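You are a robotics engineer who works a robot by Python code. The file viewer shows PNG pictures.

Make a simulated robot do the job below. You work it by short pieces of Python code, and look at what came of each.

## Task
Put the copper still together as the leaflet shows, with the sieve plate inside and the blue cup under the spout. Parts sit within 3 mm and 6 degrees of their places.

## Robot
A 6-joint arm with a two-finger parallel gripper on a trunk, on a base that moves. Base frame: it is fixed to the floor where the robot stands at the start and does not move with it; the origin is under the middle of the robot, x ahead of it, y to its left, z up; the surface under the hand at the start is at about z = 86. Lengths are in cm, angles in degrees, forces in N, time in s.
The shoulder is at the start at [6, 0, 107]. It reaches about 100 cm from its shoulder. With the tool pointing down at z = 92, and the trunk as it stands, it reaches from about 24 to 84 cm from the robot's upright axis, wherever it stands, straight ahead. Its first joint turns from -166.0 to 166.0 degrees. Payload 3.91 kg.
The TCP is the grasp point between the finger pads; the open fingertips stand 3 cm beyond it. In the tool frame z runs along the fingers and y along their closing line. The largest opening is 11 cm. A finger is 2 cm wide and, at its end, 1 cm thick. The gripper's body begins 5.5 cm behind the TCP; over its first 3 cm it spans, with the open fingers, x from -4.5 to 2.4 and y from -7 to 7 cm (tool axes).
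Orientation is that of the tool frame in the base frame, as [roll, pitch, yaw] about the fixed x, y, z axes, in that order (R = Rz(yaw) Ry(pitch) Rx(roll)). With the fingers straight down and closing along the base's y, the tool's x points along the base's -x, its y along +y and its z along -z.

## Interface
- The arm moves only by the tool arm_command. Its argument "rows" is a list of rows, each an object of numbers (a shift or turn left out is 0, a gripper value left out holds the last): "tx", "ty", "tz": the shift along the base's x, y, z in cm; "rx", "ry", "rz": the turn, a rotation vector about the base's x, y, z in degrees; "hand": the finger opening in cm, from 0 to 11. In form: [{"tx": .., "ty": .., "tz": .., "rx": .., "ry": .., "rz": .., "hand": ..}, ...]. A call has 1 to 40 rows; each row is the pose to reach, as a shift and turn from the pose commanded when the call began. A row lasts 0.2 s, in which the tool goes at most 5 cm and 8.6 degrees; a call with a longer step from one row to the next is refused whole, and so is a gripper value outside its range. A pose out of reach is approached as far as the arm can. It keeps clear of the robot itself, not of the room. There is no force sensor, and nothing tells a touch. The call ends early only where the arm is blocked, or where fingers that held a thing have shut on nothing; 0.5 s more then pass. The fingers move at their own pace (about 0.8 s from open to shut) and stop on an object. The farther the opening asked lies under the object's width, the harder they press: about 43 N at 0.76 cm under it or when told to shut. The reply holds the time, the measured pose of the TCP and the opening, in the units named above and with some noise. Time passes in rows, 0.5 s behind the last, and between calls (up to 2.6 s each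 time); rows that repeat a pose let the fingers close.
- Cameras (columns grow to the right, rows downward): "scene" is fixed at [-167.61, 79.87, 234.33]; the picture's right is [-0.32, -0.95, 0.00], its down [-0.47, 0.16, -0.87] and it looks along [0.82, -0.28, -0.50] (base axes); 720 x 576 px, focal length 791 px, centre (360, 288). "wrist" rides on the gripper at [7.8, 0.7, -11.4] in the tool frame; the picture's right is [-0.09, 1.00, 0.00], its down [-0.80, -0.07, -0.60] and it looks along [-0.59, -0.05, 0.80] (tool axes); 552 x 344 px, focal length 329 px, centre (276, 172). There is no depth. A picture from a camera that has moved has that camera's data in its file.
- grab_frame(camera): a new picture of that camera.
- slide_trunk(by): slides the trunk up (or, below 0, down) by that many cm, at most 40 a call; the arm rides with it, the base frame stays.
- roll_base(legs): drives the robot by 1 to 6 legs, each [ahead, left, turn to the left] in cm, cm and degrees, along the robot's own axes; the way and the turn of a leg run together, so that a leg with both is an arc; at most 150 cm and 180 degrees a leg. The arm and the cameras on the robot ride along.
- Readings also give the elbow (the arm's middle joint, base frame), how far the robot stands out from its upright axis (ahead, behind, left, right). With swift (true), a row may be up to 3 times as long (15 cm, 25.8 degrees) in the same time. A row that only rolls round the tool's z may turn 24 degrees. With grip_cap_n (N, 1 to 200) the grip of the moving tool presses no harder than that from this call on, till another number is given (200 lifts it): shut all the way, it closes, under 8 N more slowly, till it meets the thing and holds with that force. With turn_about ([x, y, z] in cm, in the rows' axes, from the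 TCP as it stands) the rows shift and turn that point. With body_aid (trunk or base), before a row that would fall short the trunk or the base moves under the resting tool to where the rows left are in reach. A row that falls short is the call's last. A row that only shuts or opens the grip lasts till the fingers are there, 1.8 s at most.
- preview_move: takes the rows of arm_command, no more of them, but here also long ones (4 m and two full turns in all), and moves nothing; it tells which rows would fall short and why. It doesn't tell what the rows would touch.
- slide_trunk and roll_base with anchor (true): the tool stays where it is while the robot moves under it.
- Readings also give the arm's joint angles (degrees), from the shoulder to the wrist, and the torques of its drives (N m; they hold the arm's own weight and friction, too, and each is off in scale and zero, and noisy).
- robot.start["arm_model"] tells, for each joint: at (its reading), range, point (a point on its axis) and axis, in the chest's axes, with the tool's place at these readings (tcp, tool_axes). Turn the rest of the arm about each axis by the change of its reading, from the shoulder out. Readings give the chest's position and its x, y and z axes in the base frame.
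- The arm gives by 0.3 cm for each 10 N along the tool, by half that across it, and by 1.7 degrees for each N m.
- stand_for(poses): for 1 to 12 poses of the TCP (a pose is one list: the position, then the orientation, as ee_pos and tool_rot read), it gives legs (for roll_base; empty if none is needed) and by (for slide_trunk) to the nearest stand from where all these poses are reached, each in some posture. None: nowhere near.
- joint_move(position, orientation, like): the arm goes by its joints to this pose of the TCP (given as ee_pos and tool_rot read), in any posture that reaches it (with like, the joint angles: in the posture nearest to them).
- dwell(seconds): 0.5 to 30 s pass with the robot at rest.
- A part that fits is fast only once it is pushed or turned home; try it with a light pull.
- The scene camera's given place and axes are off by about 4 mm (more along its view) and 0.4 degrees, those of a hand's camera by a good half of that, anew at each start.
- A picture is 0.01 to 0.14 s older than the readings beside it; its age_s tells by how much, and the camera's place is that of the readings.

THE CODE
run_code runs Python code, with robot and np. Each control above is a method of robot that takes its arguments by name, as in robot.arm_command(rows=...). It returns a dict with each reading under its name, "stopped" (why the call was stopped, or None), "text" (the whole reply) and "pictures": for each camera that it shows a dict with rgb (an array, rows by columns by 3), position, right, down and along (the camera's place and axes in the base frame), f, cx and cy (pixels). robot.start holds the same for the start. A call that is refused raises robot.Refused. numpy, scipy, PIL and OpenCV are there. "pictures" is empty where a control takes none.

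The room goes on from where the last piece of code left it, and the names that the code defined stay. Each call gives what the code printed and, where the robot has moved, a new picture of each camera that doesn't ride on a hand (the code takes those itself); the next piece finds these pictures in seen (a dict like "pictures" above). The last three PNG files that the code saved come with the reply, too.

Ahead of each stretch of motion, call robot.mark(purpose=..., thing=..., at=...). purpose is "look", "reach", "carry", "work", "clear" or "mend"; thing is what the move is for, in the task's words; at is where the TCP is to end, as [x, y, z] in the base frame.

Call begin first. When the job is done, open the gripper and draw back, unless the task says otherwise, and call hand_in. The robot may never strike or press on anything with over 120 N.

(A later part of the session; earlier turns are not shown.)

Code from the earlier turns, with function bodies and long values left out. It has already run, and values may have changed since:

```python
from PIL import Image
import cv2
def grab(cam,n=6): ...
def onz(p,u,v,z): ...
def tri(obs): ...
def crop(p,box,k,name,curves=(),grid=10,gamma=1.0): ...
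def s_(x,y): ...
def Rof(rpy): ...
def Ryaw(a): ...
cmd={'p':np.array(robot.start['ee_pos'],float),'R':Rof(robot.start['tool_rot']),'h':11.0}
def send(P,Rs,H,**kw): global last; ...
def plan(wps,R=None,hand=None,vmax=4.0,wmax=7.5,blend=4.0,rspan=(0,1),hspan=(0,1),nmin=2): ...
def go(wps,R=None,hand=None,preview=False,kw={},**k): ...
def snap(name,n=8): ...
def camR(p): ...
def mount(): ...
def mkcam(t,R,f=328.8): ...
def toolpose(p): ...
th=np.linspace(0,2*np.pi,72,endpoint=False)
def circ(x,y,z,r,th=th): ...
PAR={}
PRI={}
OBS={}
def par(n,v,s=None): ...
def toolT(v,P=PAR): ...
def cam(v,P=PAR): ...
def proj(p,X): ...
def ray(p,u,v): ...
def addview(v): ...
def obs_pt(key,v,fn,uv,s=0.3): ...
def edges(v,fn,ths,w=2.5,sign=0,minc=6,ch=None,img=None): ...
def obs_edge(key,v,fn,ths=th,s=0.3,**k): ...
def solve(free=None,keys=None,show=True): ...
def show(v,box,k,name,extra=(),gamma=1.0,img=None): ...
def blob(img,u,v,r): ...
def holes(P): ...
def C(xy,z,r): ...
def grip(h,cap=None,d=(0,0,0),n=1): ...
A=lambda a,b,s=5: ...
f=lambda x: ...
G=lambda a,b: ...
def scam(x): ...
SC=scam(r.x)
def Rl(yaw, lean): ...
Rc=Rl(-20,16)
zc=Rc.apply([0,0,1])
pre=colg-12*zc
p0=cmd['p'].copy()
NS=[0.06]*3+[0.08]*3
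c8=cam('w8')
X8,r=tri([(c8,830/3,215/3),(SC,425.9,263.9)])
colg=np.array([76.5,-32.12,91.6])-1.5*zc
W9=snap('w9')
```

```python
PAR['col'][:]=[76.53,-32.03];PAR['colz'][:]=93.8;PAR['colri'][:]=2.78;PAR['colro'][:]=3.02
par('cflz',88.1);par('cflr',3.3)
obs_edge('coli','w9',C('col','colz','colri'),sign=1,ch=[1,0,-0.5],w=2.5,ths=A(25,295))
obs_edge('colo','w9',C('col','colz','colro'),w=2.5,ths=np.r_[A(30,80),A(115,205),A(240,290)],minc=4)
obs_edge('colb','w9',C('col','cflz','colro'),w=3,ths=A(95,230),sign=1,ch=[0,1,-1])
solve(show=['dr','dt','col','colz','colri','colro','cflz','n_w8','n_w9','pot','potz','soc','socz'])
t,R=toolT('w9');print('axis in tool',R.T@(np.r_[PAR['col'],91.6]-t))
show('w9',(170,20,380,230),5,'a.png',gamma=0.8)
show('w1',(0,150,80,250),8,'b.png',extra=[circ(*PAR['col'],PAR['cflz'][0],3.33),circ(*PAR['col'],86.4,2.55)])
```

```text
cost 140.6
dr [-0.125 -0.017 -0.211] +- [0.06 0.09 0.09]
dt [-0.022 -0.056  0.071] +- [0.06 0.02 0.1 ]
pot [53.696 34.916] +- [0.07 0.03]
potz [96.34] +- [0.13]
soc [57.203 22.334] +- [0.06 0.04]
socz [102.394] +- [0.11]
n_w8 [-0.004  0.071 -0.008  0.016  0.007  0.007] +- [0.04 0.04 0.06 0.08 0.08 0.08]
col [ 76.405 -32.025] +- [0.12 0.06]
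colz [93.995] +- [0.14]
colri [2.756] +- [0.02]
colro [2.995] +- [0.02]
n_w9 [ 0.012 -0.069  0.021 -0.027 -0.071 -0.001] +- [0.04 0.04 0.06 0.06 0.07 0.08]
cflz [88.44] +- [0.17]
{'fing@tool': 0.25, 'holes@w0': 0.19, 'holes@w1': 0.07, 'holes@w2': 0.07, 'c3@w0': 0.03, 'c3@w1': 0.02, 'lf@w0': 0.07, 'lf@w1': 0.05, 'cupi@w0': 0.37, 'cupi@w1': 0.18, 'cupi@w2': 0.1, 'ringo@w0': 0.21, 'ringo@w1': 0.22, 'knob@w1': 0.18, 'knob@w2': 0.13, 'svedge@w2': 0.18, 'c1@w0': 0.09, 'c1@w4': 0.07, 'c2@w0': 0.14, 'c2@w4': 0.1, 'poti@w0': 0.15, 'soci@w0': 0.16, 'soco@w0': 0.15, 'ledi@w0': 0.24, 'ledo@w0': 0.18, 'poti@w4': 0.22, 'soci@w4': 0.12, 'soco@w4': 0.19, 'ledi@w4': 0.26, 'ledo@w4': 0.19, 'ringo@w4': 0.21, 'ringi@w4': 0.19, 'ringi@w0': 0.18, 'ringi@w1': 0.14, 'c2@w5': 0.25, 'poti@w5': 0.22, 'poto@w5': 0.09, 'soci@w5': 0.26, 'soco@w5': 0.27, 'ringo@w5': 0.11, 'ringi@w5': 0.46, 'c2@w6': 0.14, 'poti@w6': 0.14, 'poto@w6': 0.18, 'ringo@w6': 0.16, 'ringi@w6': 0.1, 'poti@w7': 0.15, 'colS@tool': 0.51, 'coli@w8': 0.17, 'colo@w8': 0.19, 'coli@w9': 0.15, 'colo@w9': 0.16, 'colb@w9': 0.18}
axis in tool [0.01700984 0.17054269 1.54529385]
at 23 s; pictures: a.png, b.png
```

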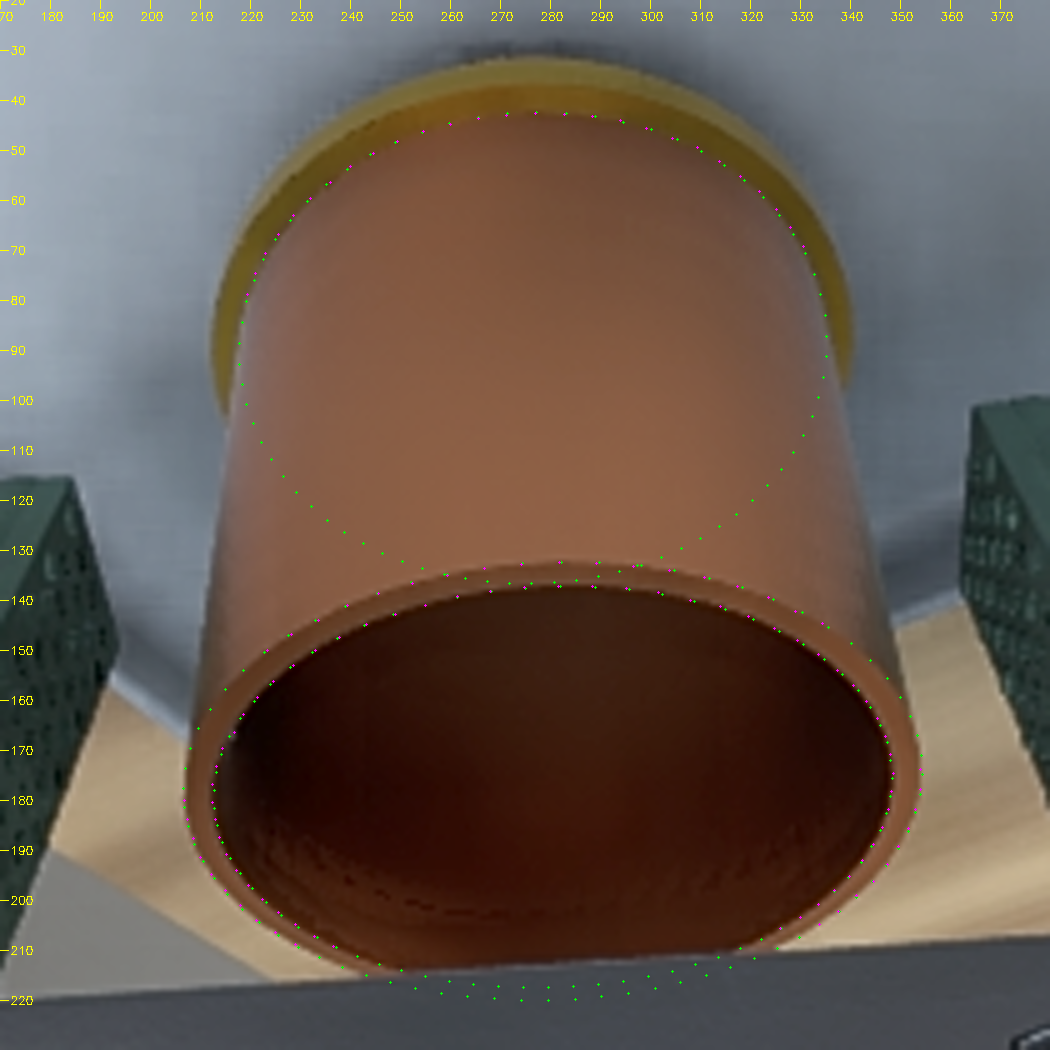

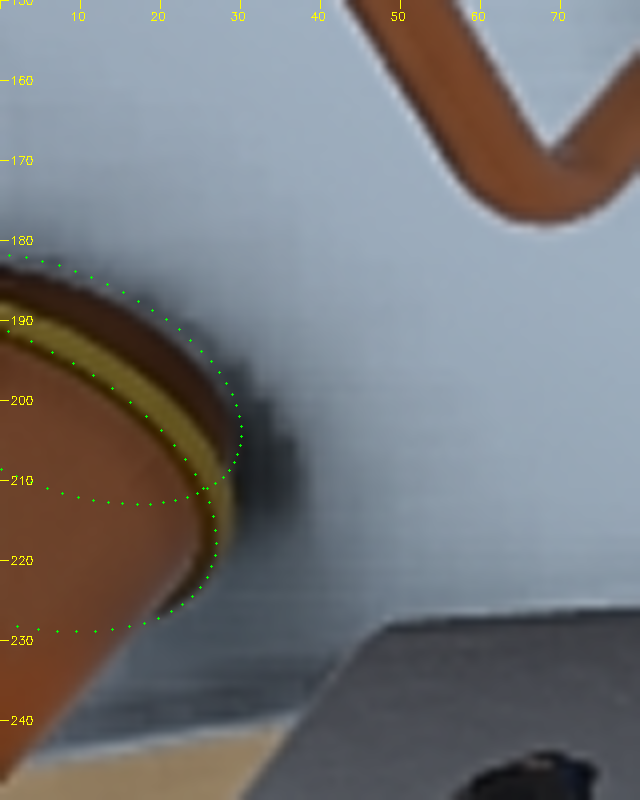

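```python
r=grip(0,cap=35,d=(0.06,0.16,0))
if 5.5<r['grip_width']<6.3:
    W10=snap('w10');addview('w10')
    Rp=Rl(20,16)
    colp=np.array([53.69,34.92,96.34+3.6])-1.53*Rp.apply([0,0,1]);print(colp)
    robot.mark(purpose='carry',thing='column',at=list(colp))
    p0=cmd['p'].copy();q=colp+[0.14,0.03,0]
    go([p0+[-0.5,0.2,12],[60,5,114],q+[0,0,12.5],q+[0,0,4.5]],R=Rp,blend=5,rspan=(0.1,0.9))
    W11=snap('w11');addview('w11');print(toolT('w11')[0])
    show('w11',(170,0,380,230),5,'a.png',extra=[C('pot','potz','potri')(PAR,th),C('pot','potz','potro')(PAR,th)],gamma=0.8)
```

```text
rows 2 t 24.5 stopped None pos [76.1, -31.79, 93.01] err [-0.15 -0.07 -0.06] rot [179.8, 15.9, 159.9] rerr [ 0.21  0.03 -0.05] grip 6.0 tq [-2.14, -27.67, -0.53, -7.73, -1.18, -0.32, -0.16]
[ 53.29370798  34.7757615  101.41073039]
rows 26 t 30.9 stopped None pos [53.23, 34.87, 105.94] err [-0.2   0.06  0.03] rot [-179.8, 15.9, -159.9] rerr [-0.21  0.03  0.05] grip 5.99 tq [-1.08, -18.63, -0.35, -7.93, -1.27, -0.45, -0.29]
[ 53.30089542  34.83852735 105.88308195]
at 31 s; pictures: scene, w.png, a.png
```

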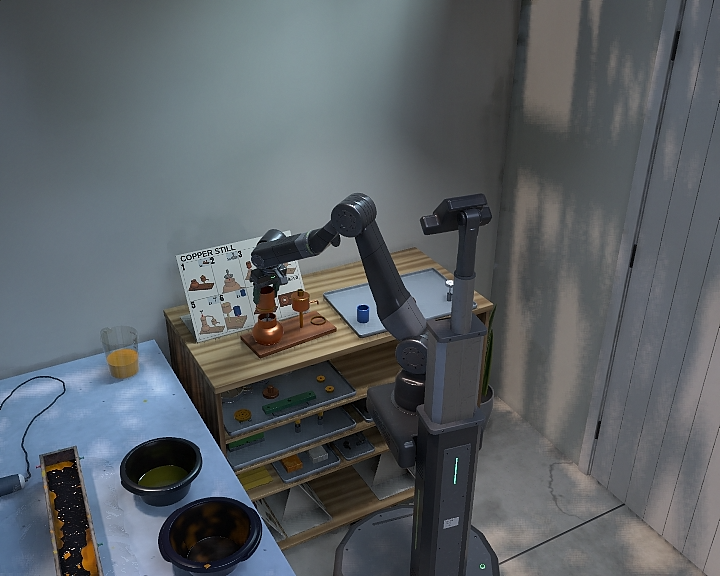

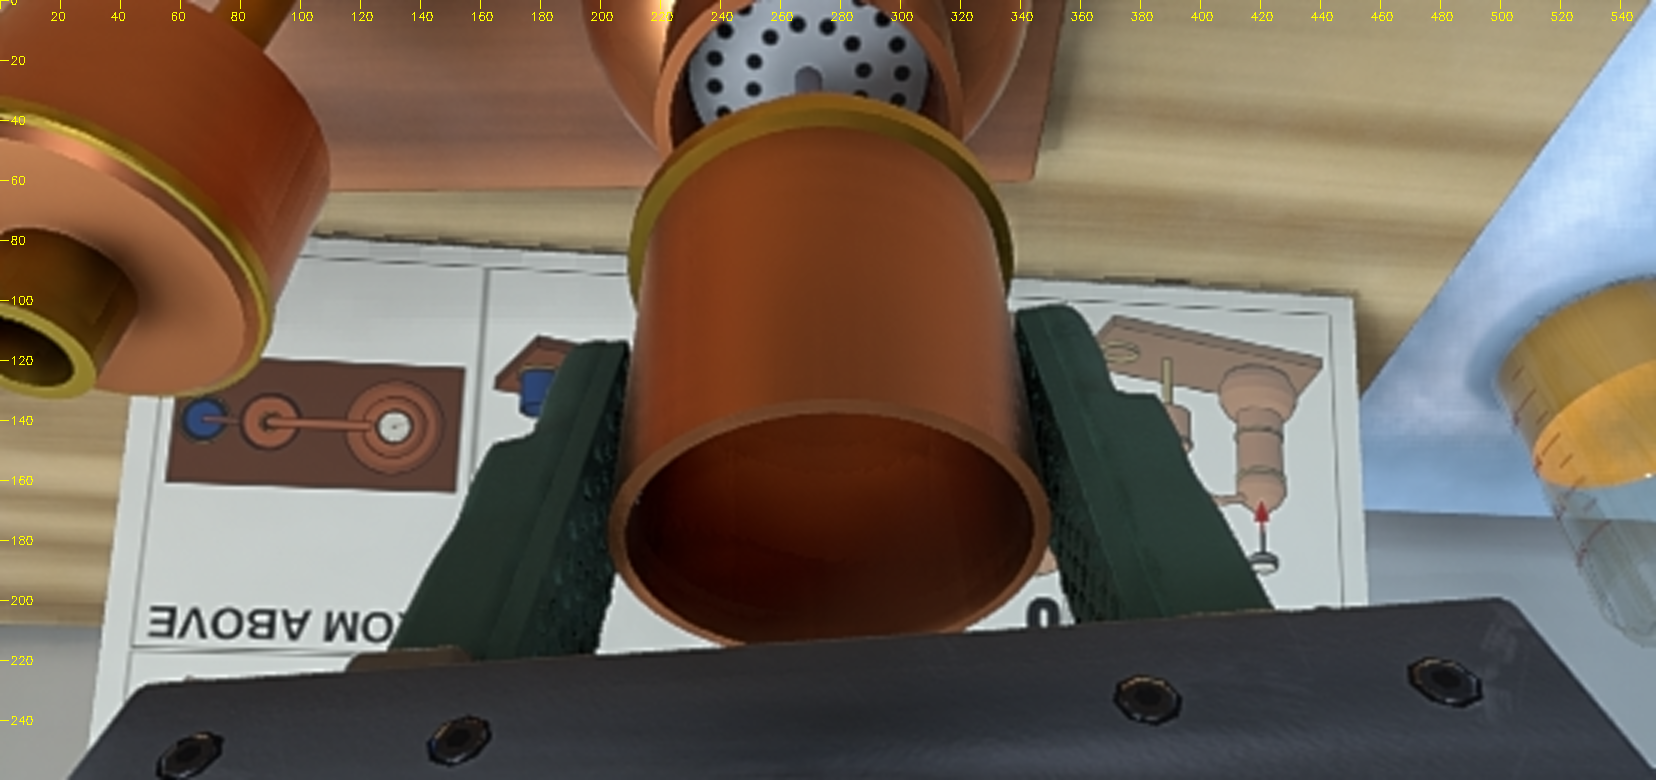

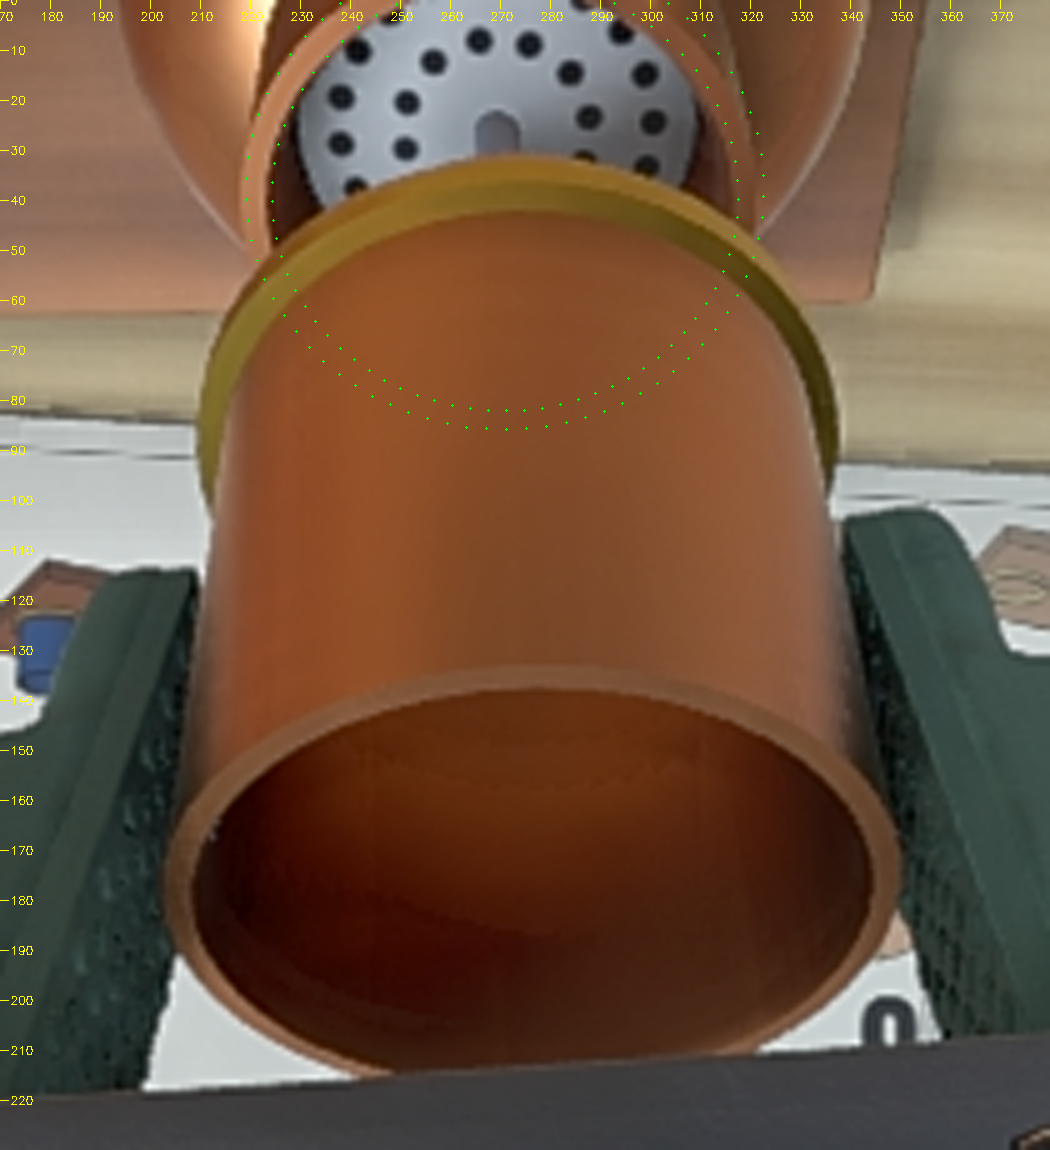

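```python
obs_edge('poti','w11',C('pot','potz','potri'),sign=1,ch=[1,0,-1],w=3,ths=np.r_[A(105,165),A(230,300)])
obs_edge('soci','w11',C('soc','socz','socri'),sign=1,w=3,ths=th[::2])
obs_edge('soco','w11',C('soc','socz','socro'),sign=-1,w=3,ths=th[::2],ch=[0,1,-0.8])
obs_pt('c2','w11',lambda P:np.r_[P['c2'],P['bz']],(170+872/5,302/5),0.7)
obs_pt('lf','w2',lambda P:P['lf'],(1622/3,458/3),0.7)
solve(show=['dr','dt','n_w11','pot','potz','soc','socz','col','colz','cflz','colro'])
def CH(pose,dz,r):
    def f(P,a):
        x=P[pose];z=dz(P) if callable(dz) else dz;rr=P[r][0] if isinstance(r,str) else r
        R=cv2.Rodrigues(np.radians([x[3],x[4],0.]))[0]
        return circ(0,0,z,rr,a)@R.T+x[:3]
    return f
par('hcol',[53.7,34.97,106.8,0,0],[1,1,1,2,2])
hcl=PAR['cflz'][0]-PAR['colz'][0]
for it in range(2):
    w=3 if it==0 else 1.5
    obs_edge('hcoli','w11',CH('hcol',0,PAR['colri'][0]),sign=1,w=w,ths=A(65,335))
    obs_edge('hcolb','w11',CH('hcol',hcl,PAR['colro'][0]),w=w,ths=A(135,270),sign=1,ch=[0,1,-1])
    solve(free=['hcol'],keys=lambda k:k[0].startswith('hcol'),show=it==1)
print('bottom',CH('hcol',-7.5,0.)(PAR,th[:1]),'flange',CH('hcol',-6,0.)(PAR,th[:1]))
show('w11',(0,0,380,230),4,'a.png',gamma=0.8)
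```

```text
cost 153.9
dr [-0.118 -0.019 -0.171] +- [0.05 0.08 0.08]
dt [-0.015 -0.046  0.043] +- [0.05 0.02 0.09]
pot [53.71  34.909] +- [0.06 0.03]
potz [96.376] +- [0.11]
soc [57.211 22.33 ] +- [0.06 0.03]
socz [102.417] +- [0.1]
col [ 76.393 -32.019] +- [0.11 0.06]
colz [94.02] +- [0.13]
colro [2.995] +- [0.02]
cflz [88.465] +- [0.17]
n_w11 [-0.087  0.031  0.036 -0.001  0.018 -0.002] +- [0.04 0.03 0.03 0.07 0.07 0.06]
{'fing@tool': 0.25, 'holes@w0': 0.19, 'holes@w1': 0.07, 'holes@w2': 0.07, 'c3@w0': 0.05, 'c3@w1': 0.04, 'lf@w0': 0.39, 'lf@w1': 0.54, 'cupi@w0': 0.37, 'cupi@w1': 0.19, 'cupi@w2': 0.1, 'ringo@w0': 0.21, 'ringo@w1': 0.22, 'knob@w1': 0.19, 'knob@w2': 0.14, 'svedge@w2': 0.18, 'c1@w0': 0.08, 'c1@w4': 0.06, 'c2@w0': 0.18, 'c2@w4': 0.09, 'poti@w0': 0.16, 'soci@w0': 0.17, 'soco@w0': 0.17, 'ledi@w0': 0.24, 'ledo@w0': 0.18, 'poti@w4': 0.22, 'soci@w4': 0.13, 'soco@w4': 0.2, 'ledi@w4': 0.26, 'ledo@w4': 0.19, 'ringo@w4': 0.21, 'ringi@w4': 0.19, 'ringi@w0': 0.18, 'ringi@w1': 0.14, 'c2@w5': 0.19, 'poti@w5': 0.23, 'poto@w5': 0.09, 'soci@w5': 0.25, 'soco@w5': 0.25, 'ringo@w5': 0.11, 'ringi@w5': 0.46, 'c2@w6': 0.17, 'poti@w6': 0.14, 'poto@w6': 0.18, 'ringo@w6': 0.16, 'ringi@w6': 0.1, 'poti@w7': 0.14, 'colS@tool': 0.48, 'coli@w8': 0.17, 'colo@w8': 0.19, 'coli@w9': 0.15, 'colo@w9': 0.16, 'colb@w9': 0.18, 'poti@w11': 0.15, 'soci@w11': 0.19, 'soco@w11': 0.21, 'c2@w11': 0.2, 'lf@w2': 0.69}
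cost 3.8
hcol [ 5.35510e+01  3.50170e+01  1.06866e+02 -3.00000e-02  1.72000e-01] +- [0.01 0.01 0.01 0.09 0.08]
{'hcoli@w11': 0.14, 'hcolb@w11': 0.17}
bottom [[53.52893184 35.01320884 99.36638087]] flange [[ 53.53344295  35.01400621 100.86637387]]
at 31 s; pictures: a.png
```

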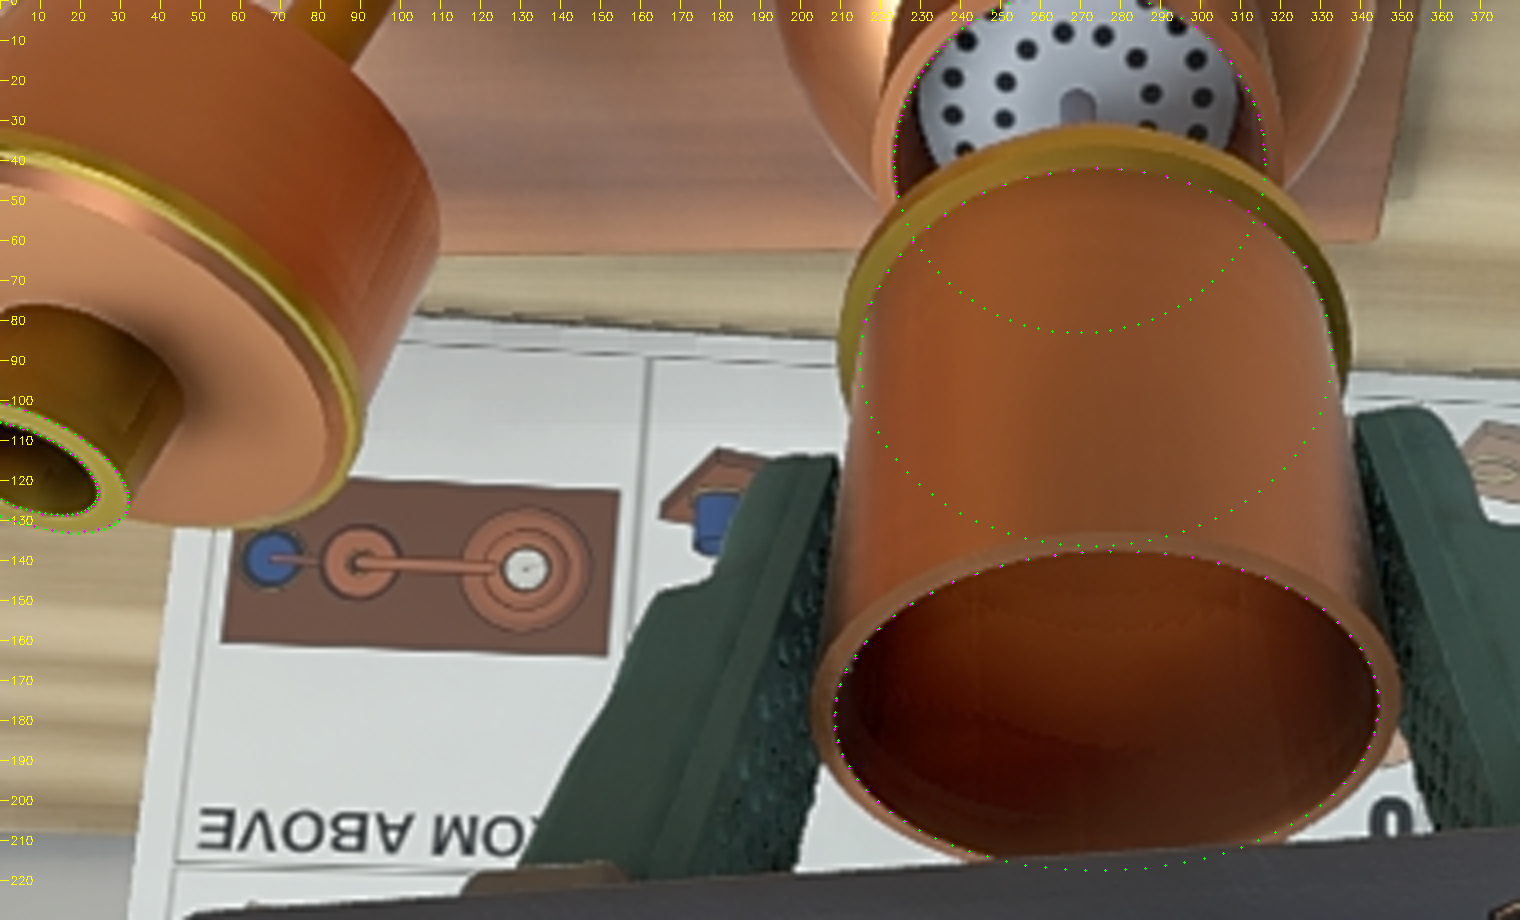

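```python
p0=cmd['p'].copy();d=np.array([0.18,-0.10,0])
robot.mark(purpose='carry',thing='column',at=list(p0+d+[0,0,-4.5]))
zs=[0.5,1.3,2.1,2.8,3.4,4.0,4.45,4.75]
send([p0+d+[0,0,-z] for z in zs],[cmd['R']]*len(zs),[None]*len(zs))
W12=snap('w12');par('n_w12',np.zeros(6),np.array([0.12]*3+[0.15]*3));print(toolT('w12')[0])
S12=grab('scene',12);crop(S12,(235,270,345,365),10,'b.png')
```

```text
rows 8 t 32.6 stopped None pos [53.41, 34.69, 101.47] err [-0.2  -0.02  0.31] rot [180.0, 16.1, -159.8] rerr [ 0.03 -0.09  0.2 ] grip 5.99 tq [0.82, -13.31, -1.09, -5.66, -1.35, -0.37, -0.07]
[ 53.31142253  34.65039061 101.55780365]
at 33 s; pictures: scene, w.png, b.png
```

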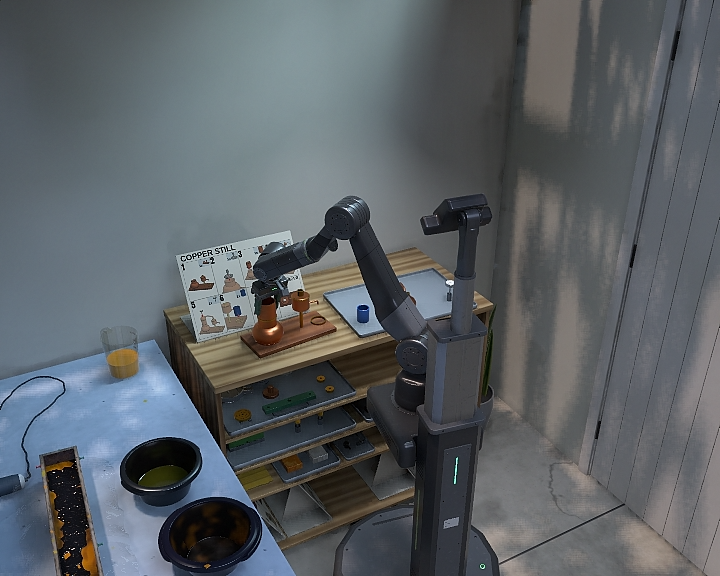

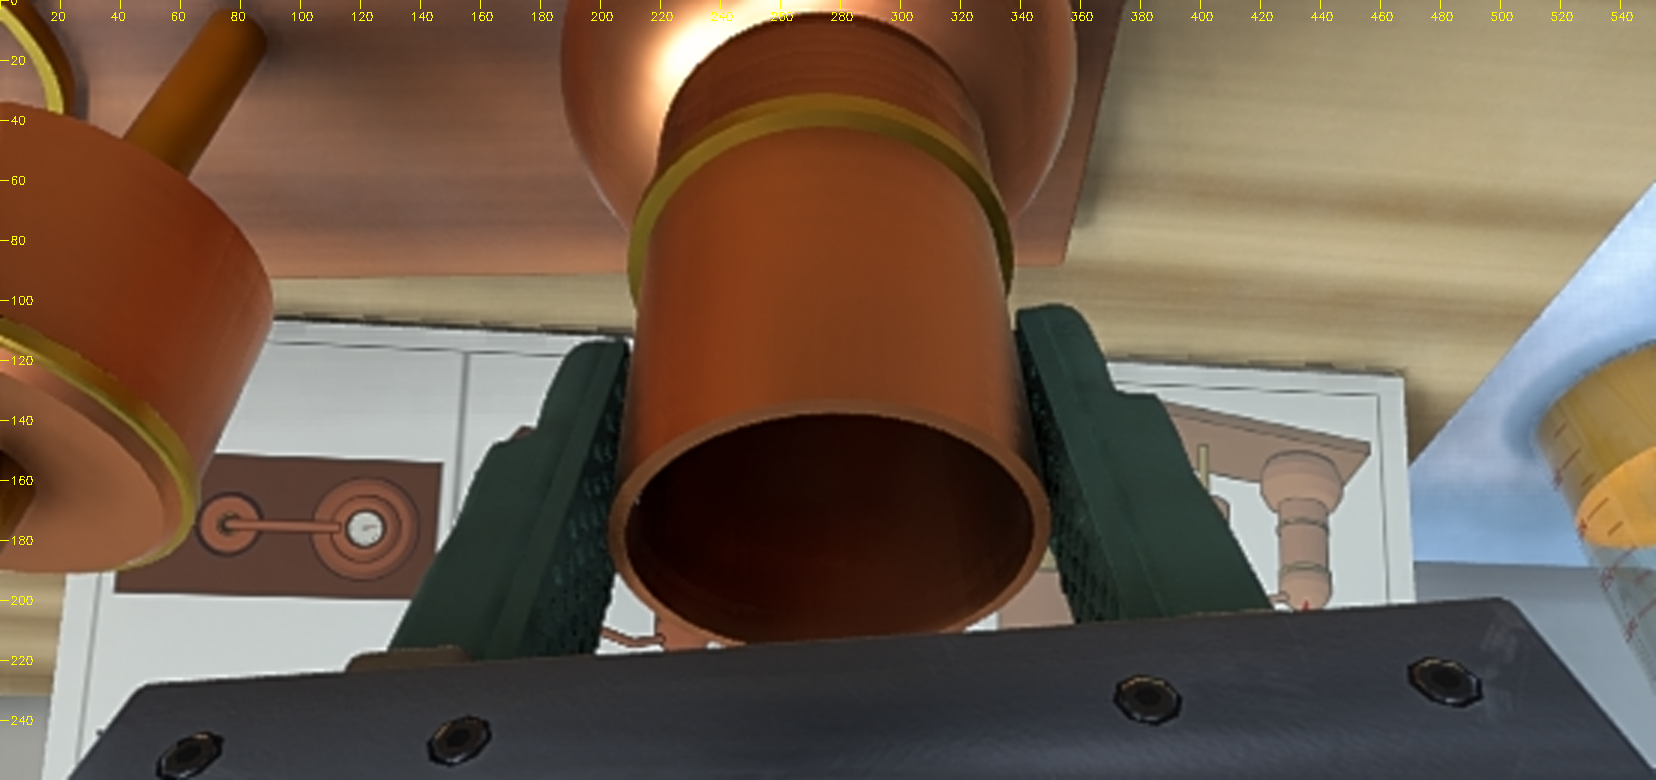

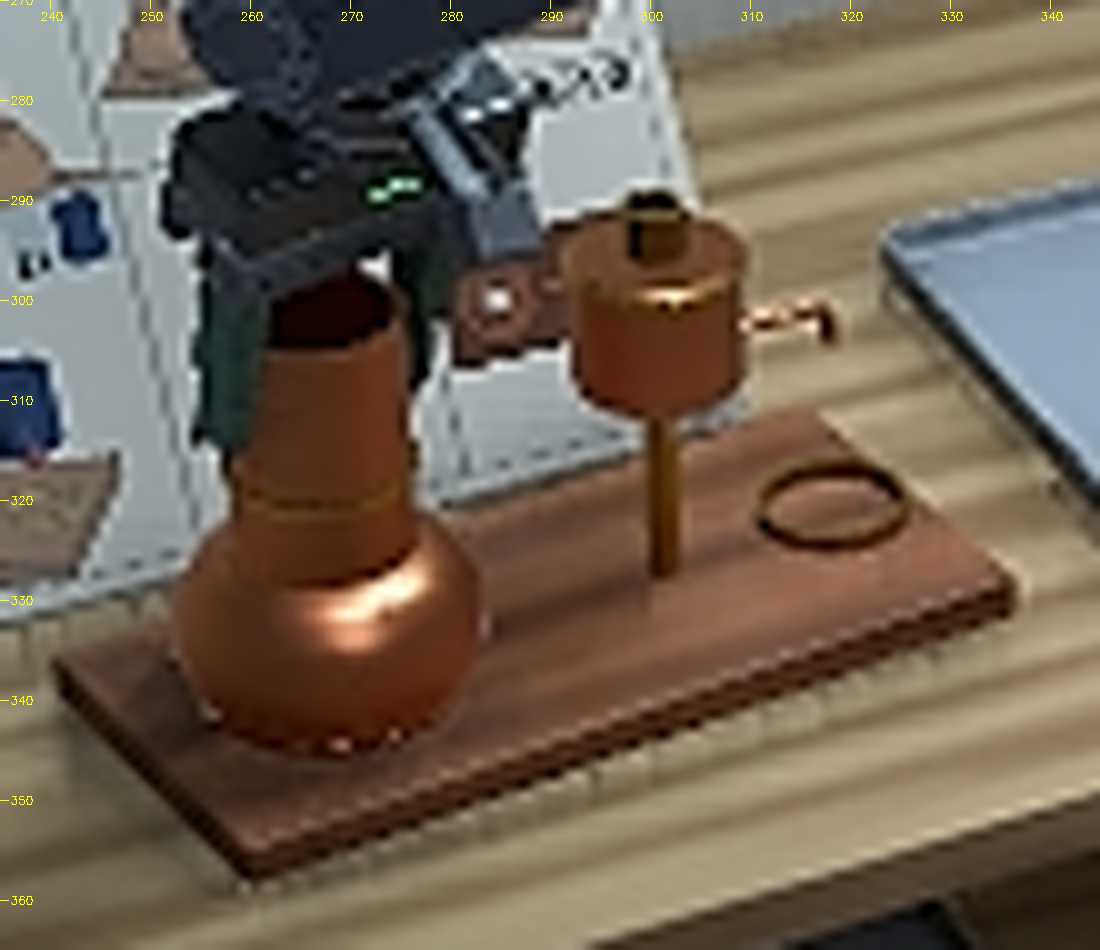

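```python
par('nkz',93.8);par('nkr',3.1);par('cfbz',88.0);PAR['cflr'][:]=3.27
for it in range(2):
    w=3 if it==0 else 1.5
    for v in ('w5','w6','w7'): obs_edge('neck',v,C('pot','nkz','nkr'),sign=1,w=w,ths=A(135,235))
    obs_edge('neck','w4',C('pot','nkz','nkr'),sign=1,w=w,ths=A(200,270))
    obs_edge('colf','w9',C('col','cflz','cflr'),sign=1,w=w,ths=np.r_[A(70,95),A(120,200),A(230,255)],minc=4)
    obs_edge('colfb','w9',C('col','cfbz','cflr'),sign=-1,ch=[0.5,0.5,-1],w=w,ths=A(110,210))
    solve(free=['nkz','nkr','cfbz','cflr'],keys=lambda k:k[0] in('neck','colf','colfb'),show=it==1)
obs_pt('c2','w12',lambda P:np.r_[P['c2'],P['bz']],(1063/3,265/3),0.7)
par('hcol2',PAR['hcol']+[0.1,-0.1,-4.42,0,0],[1,1,1,2,2])
for it in range(2):
    w=3 if it==0 else 1.5
    obs_edge('neck','w12',C('pot','nkz','nkr'),sign=1,w=w,ths=A(135,270))
    obs_edge('ringo','w12',C('ring','ringz','ringro'),sign=-1,w=w,ths=A(100,180))
    obs_edge('ringi','w12',C('ring','ringz','ringri'),sign=1,w=w,ths=A(100,180))
    solve(free=['n_w12'],keys=lambda k:k[1]=='w12',show=it==1)
for it in range(2):
    w=3 if it==0 else 1.5
    obs_edge('hcoli','w12',CH('hcol2',0,PAR['colri'][0]),sign=1,w=w,ths=A(65,335))
    obs_edge('hcolb','w12',CH('hcol2',hcl,PAR['colro'][0]),w=w,ths=A(135,270),sign=1,ch=[0,1,-1])
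    solve(free=['hcol2'],keys=lambda k:k[0].startswith('hcol') and k[1]=='w12',show=it==1)
print('flange bottom',CH('hcol2',PAR['cfbz'][0]-PAR['colz'][0],0.)(PAR,th[:1]),G('pot','potz'))
show('w12',(0,0,380,230),4,'a.png',gamma=0.8)
for k in [k for k in OBS if k[0].startswith('hcol')]: del OBS[k]
crop(cam('w1'),(0,0,120,190),6,'b.png',gamma=0.7)
```

```text
cost 11.0
cflr [3.26] +- [0.]
nkz [93.568] +- [0.04]
nkr [3.088] +- [0.01]
cfbz [88.052] +- [0.01]
{'neck@w5': 0.19, 'neck@w6': 0.14, 'neck@w7': 0.16, 'neck@w4': 0.09, 'colf@w9': 0.18, 'colfb@w9': 0.11}
cost 2.9
n_w12 [ 0.055  0.021 -0.019 -0.054 -0.089  0.007] +- [0.02 0.02 0.04 0.1  0.13 0.11]
{'c2@w12': 0.19, 'neck@w12': 0.15, 'ringo@w12': 0.06, 'ringi@w12': 0.11}
cost 3.1
hcol2 [5.37060e+01 3.48190e+01 1.02487e+02 8.50000e-02 7.60000e-02] +- [0.01 0.01 0.01 0.09 0.08]
{'hcoli@w12': 0.12, 'hcolb@w12': 0.15}
flange bottom [[53.69760249 34.82824692 96.51796246]] [53.70983909 34.9093568  96.37596727]
at 33 s; pictures: a.png, b.png
```

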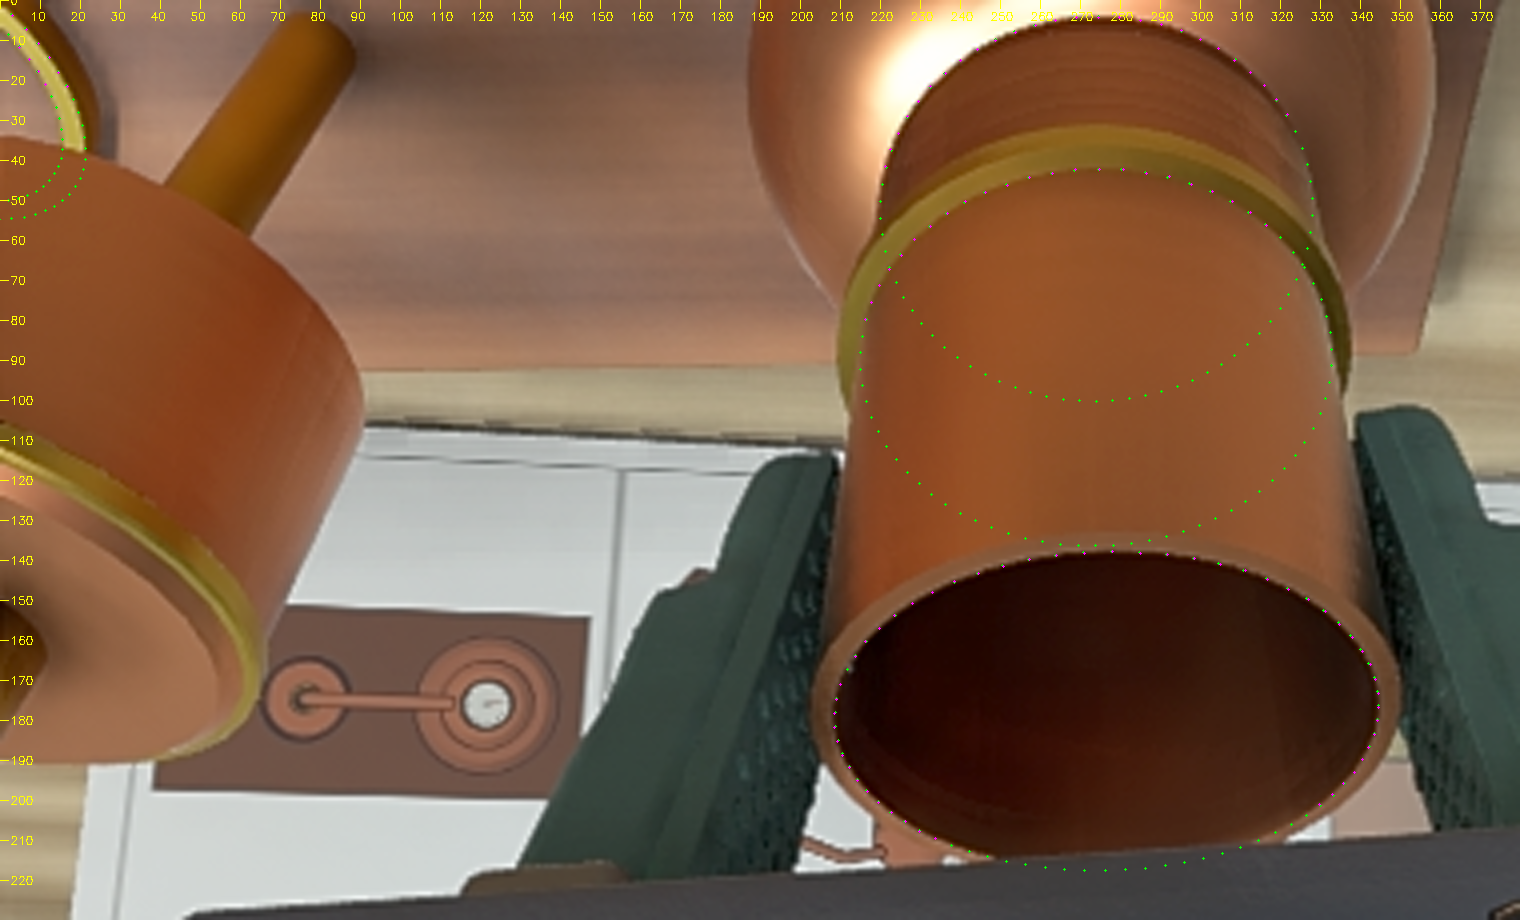

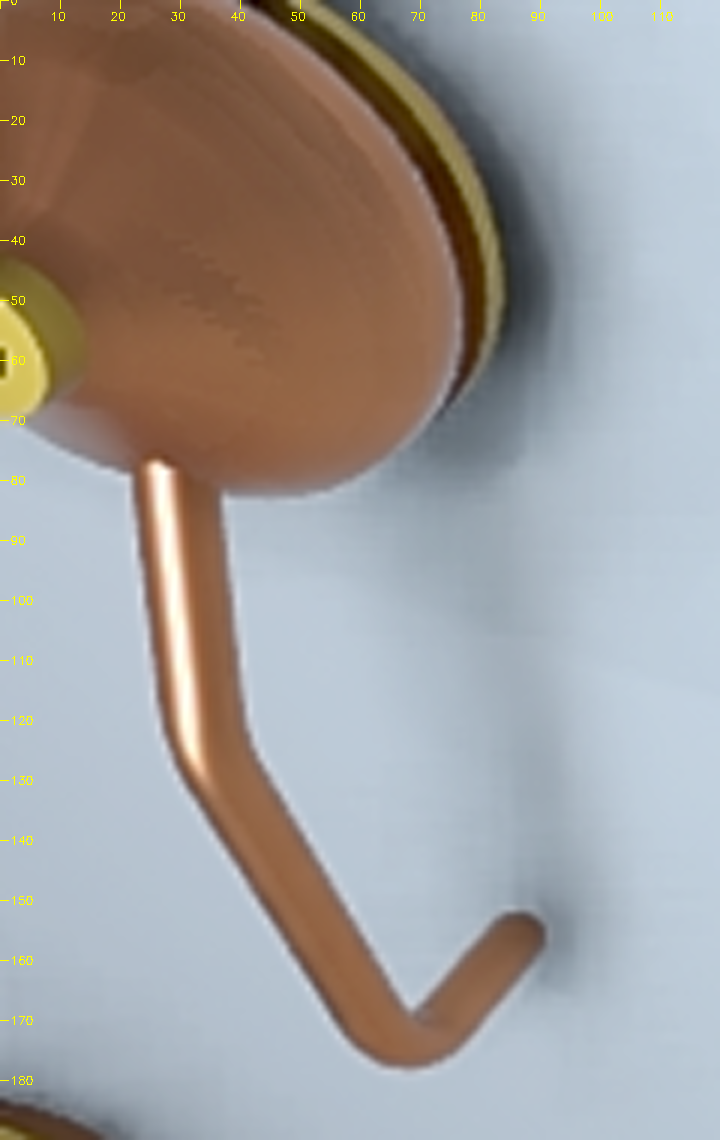

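```python
p0=cmd['p'].copy()
robot.mark(purpose='work',thing='column',at=list(p0+[0,0,-0.2]))
send([p0+[0,0,-0.25],p0+[0,0,-0.5]],[cmd['R']]*2,[None]*2)
W13=snap('w13');par('n_w13',np.zeros(6),np.array([0.12]*3+[0.15]*3))
for it in range(2):
    w=3.5 if it==0 else 1.5
    obs_edge('neck','w13',C('pot','nkz','nkr'),sign=1,w=w,ths=A(135,270))
    obs_edge('ringo','w13',C('ring','ringz','ringro'),sign=-1,w=w,ths=A(100,180))
    obs_edge('ringi','w13',C('ring','ringz','ringri'),sign=1,w=w,ths=A(100,180))
    solve(free=['n_w13'],keys=lambda k:k[1]=='w13',show=it==1)
print(toolT('w12')[0],toolT('w13')[0])
a=np.concatenate([W12['rgb'][0:150,200:275],W13['rgb'][0:150,275:350]],1)
Image.fromarray(a).resize((900,900),Image.BICUBIC).save('a.png')
```

```text
rows 2 t 33.2 stopped None pos [53.41, 34.69, 101.47] err [-0.2  -0.02  0.81] rot [180.0, 16.2, -159.7] rerr [ 0.07 -0.19  0.3 ] grip 5.99 tq [-0.52, -7.49, -0.91, -1.76, -0.28, 0.01, 0.0]
cost 2.7
n_w13 [ 0.061  0.025 -0.035 -0.076 -0.069  0.005] +- [0.03 0.02 0.05 0.12 0.14 0.11]
{'neck@w13': 0.15, 'ringo@w13': 0.07, 'ringi@w13': 0.11}
[ 53.36664513  34.67129271 101.5387939 ] [ 53.37130359  34.67692625 101.52410519]
at 33 s; pictures: scene, w.png, a.png
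```

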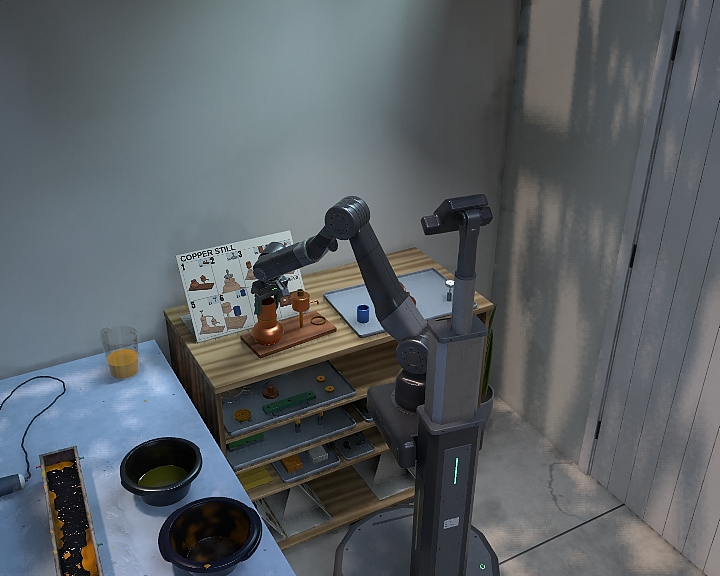

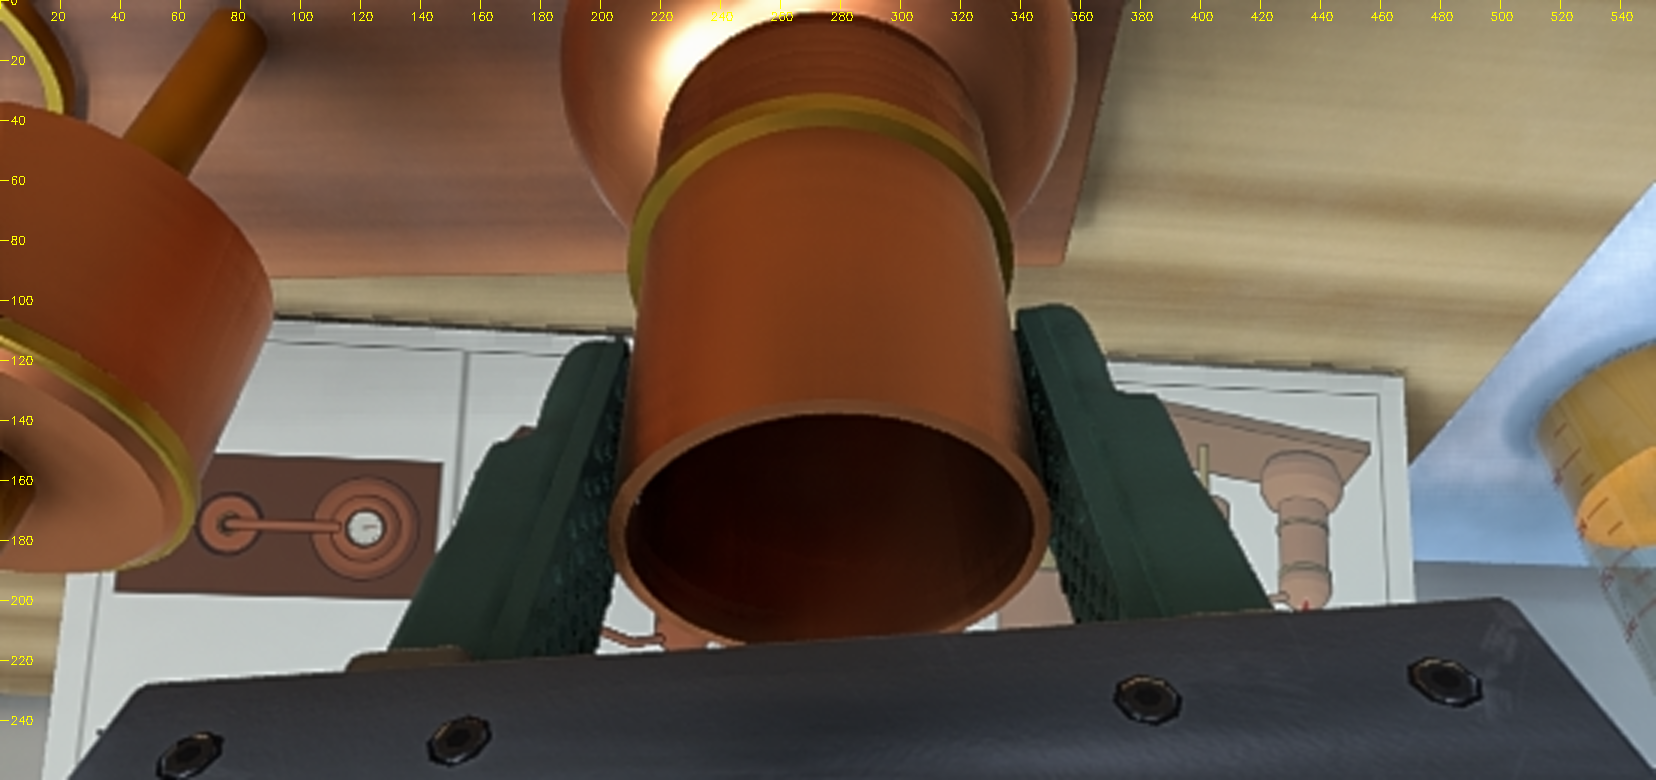

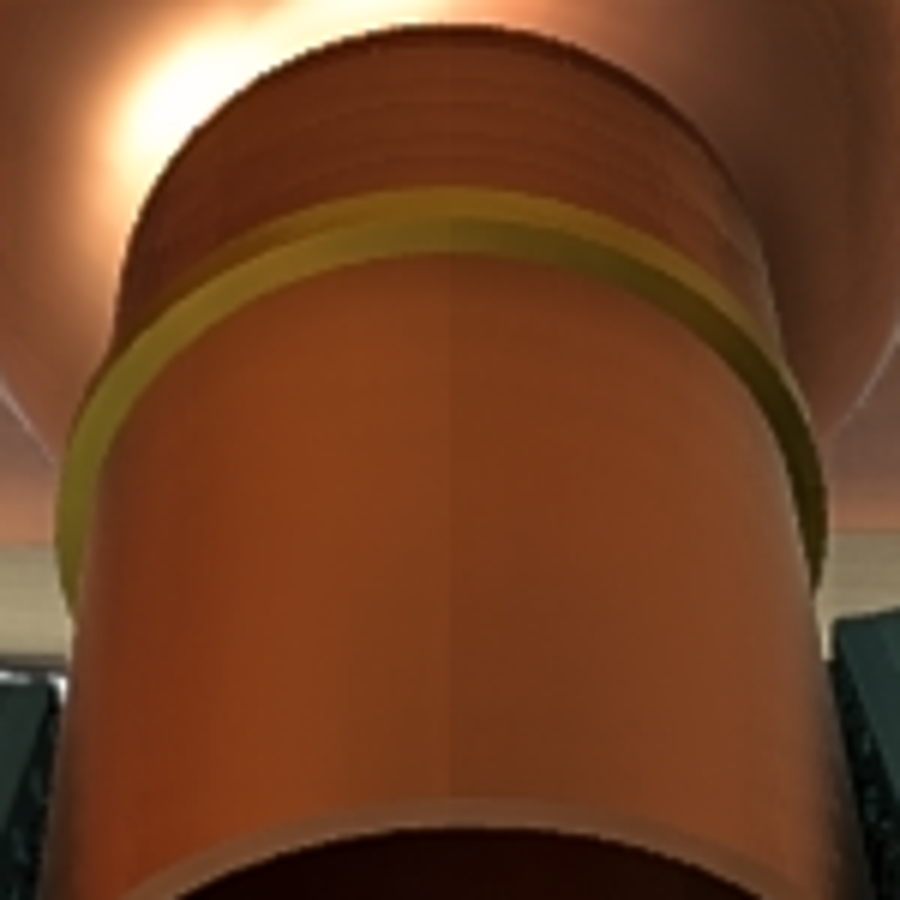

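```python
c1=cam('w1');tc=cam('tool')
Ht=tri([(SC,407,293),(c1,-3,59)])[0];Pe=onz(c1,86.5,156,87.1);print(Ht,Pe,np.linalg.norm((Pe-Ht)[:2]))
e=np.r_[(Pe-Ht)[:2],0];e/=np.linalg.norm(e);nrm=np.cross(e,[0,0,1]);print(np.degrees(np.arctan2(e[1],e[0])))
def onplane(c,u,v,p0,n):
    d=ray(c,u,v);return c['position']+d*((p0-c['position'])@n)/(d@n)
prof=[]
for uv in [(29,79),(34.5,125),(67,171),(86.5,156)]:
    Xq=onplane(c1,*uv,Ht,nrm);prof.append(((Xq-Ht)@e,Xq[2]))
print(np.round(prof,2))
print('finger far edge',onplane(tc,136,222,np.array([0,-5.6,0]),np.array([0,1,0])))
prof=np.array(prof);pp=np.concatenate([np.linspace(prof[i],prof[i+1],14) for i in range(3)])
a=cv2.resize(W9['rgb'][:260],None,fx=3,fy=3)//2+cv2.resize(W12['rgb'][:260],None,fx=3,fy=3)//2
for L,az,colr in [(0,55,(255,0,0)),(12,55,(0,255,0)),(20,55,(0,255,255)),(20,20,(255,255,0)),(20,45,(255,0,255))]:
    R=Rl(az,L);t=np.array([0,0,89.8])-1.8*R.apply([0,0,1])
    q=proj(tc,R.inv().apply(np.stack([pp[:,0],0*pp[:,0],pp[:,1]],1)-t))*3
    for x,y in q: cv2.circle(a,(int(x),int(y)),3,colr,-1)
    cv2.circle(a,(int(q[-1,0]),int(q[-1,1])),20,colr,1)
Image.fromarray(a).save('a.png')
```

```text
[ 58.27499816 -16.9691084   93.97727178] [ 70.80279981 -19.19474427  87.1       ] 12.723964361912413
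-10.073819835642201
[[ 2.35 91.51]
 [ 5.84 92.78]
 [12.01 90.88]
 [12.72 87.1 ]]
finger far edge [-1.01947406 -5.6        -2.09531476]
at 33 s; pictures: a.png
```

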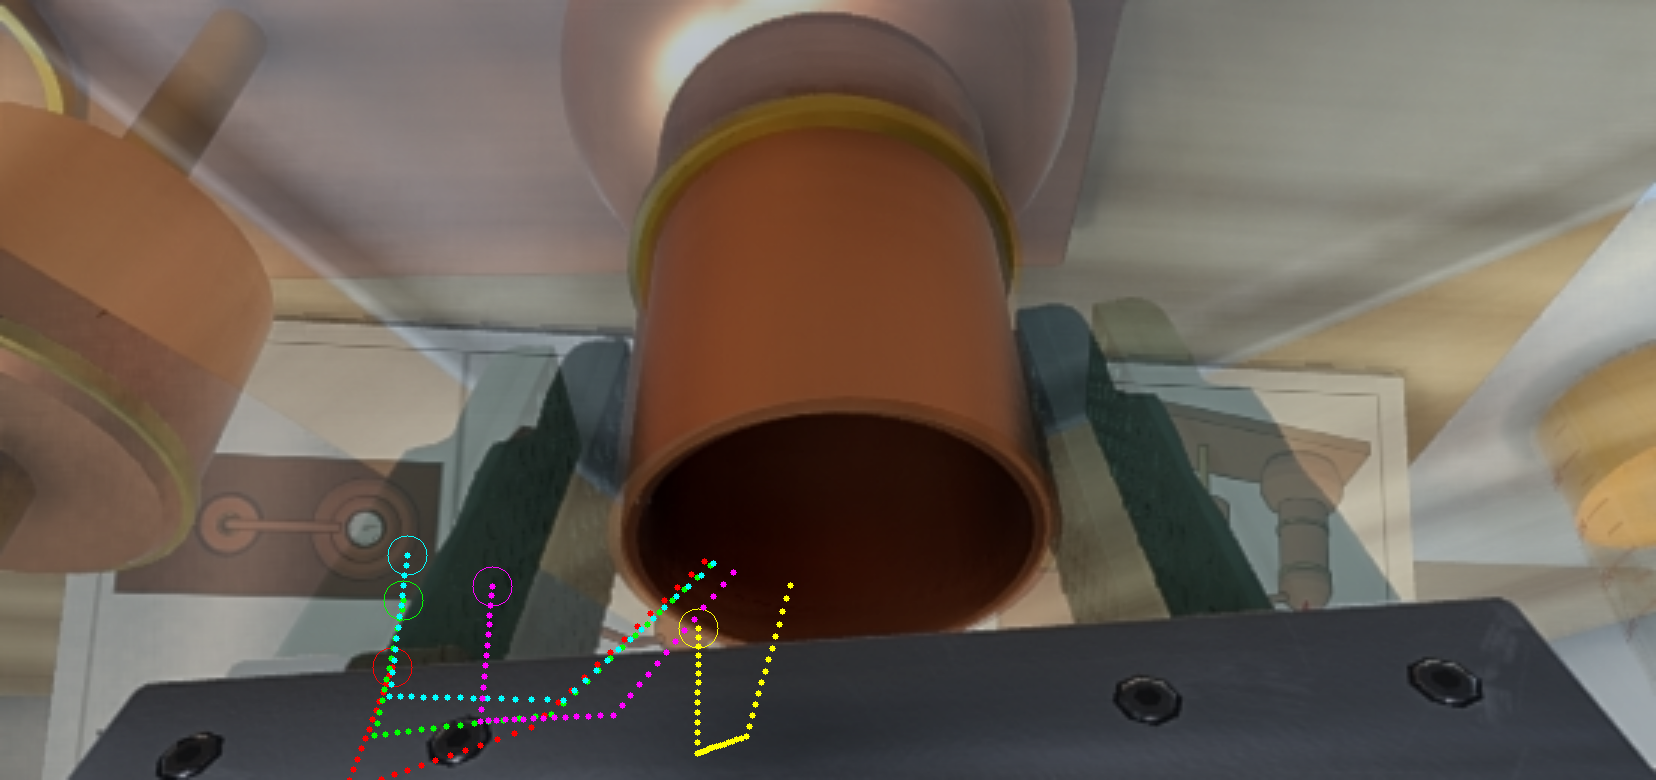

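```python
for k in [k for k in OBS if k[1]=='w13']: del OBS[k]
del PAR['n_w13'];del PAR['hcol'];del PAR['hcol2']
p0=cmd['p']+[0,0,0.75];zp=Rp.apply([0,0,1])
Rh=Rl(52,20);zh=Rh.apply([0,0,1]);fh=np.array([np.cos(np.radians(52)),np.sin(np.radians(52)),0])
hg=np.array([58.2,-17.1,89.7])-1.8*zh;hpre=hg-13*zh-3*fh;print(hg,hpre)
send([p0-9*zp,hpre,hg],[Rp,Rh,Rh],[None]*3,preview=True)
robot.mark(purpose='clear',thing='column',at=list(p0-9.5*zp))
send([p0]*3+[p0-s*zp for s in (0.8,3,6,8.4,9.5)],[Rp]*8,[None]+[9.4]*7)
W14=snap('w14');addview('w14');crop(W14,(0,0,552,230),3,'a.png',grid=20)
robot.mark(purpose='reach',thing='still head with pipe',at=list(hg))
go([[51,12,111],hpre],R=Rh,blend=10)
W15=snap('w15');addview('w15')
```

```text
[ 57.82097647 -17.58512799  91.39144672] [ 53.23659991 -23.45286241 103.60745079]
3 rows every row is in reach
rows 8 t 35.9 stopped None pos [50.78, 33.82, 110.65] err [-0.37  0.01  0.11] rot [180.0, 16.1, -159.7] rerr [ 0.03 -0.09  0.3 ] grip 9.35 tq [-1.12, -15.4, -0.57, -8.74, -1.15, -0.25, -0.16]
rows 18 t 40.5 stopped None pos [53.06, -23.51, 103.66] err [-0.18 -0.06  0.05] rot [179.7, 20.0, -127.8] rerr [0.17 0.22 0.3 ] grip 9.35 tq [-1.39, -17.96, -0.43, -6.94, -0.64, -0.26, -0.23]
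at 40 s; pictures: scene, a.png, w.png
```

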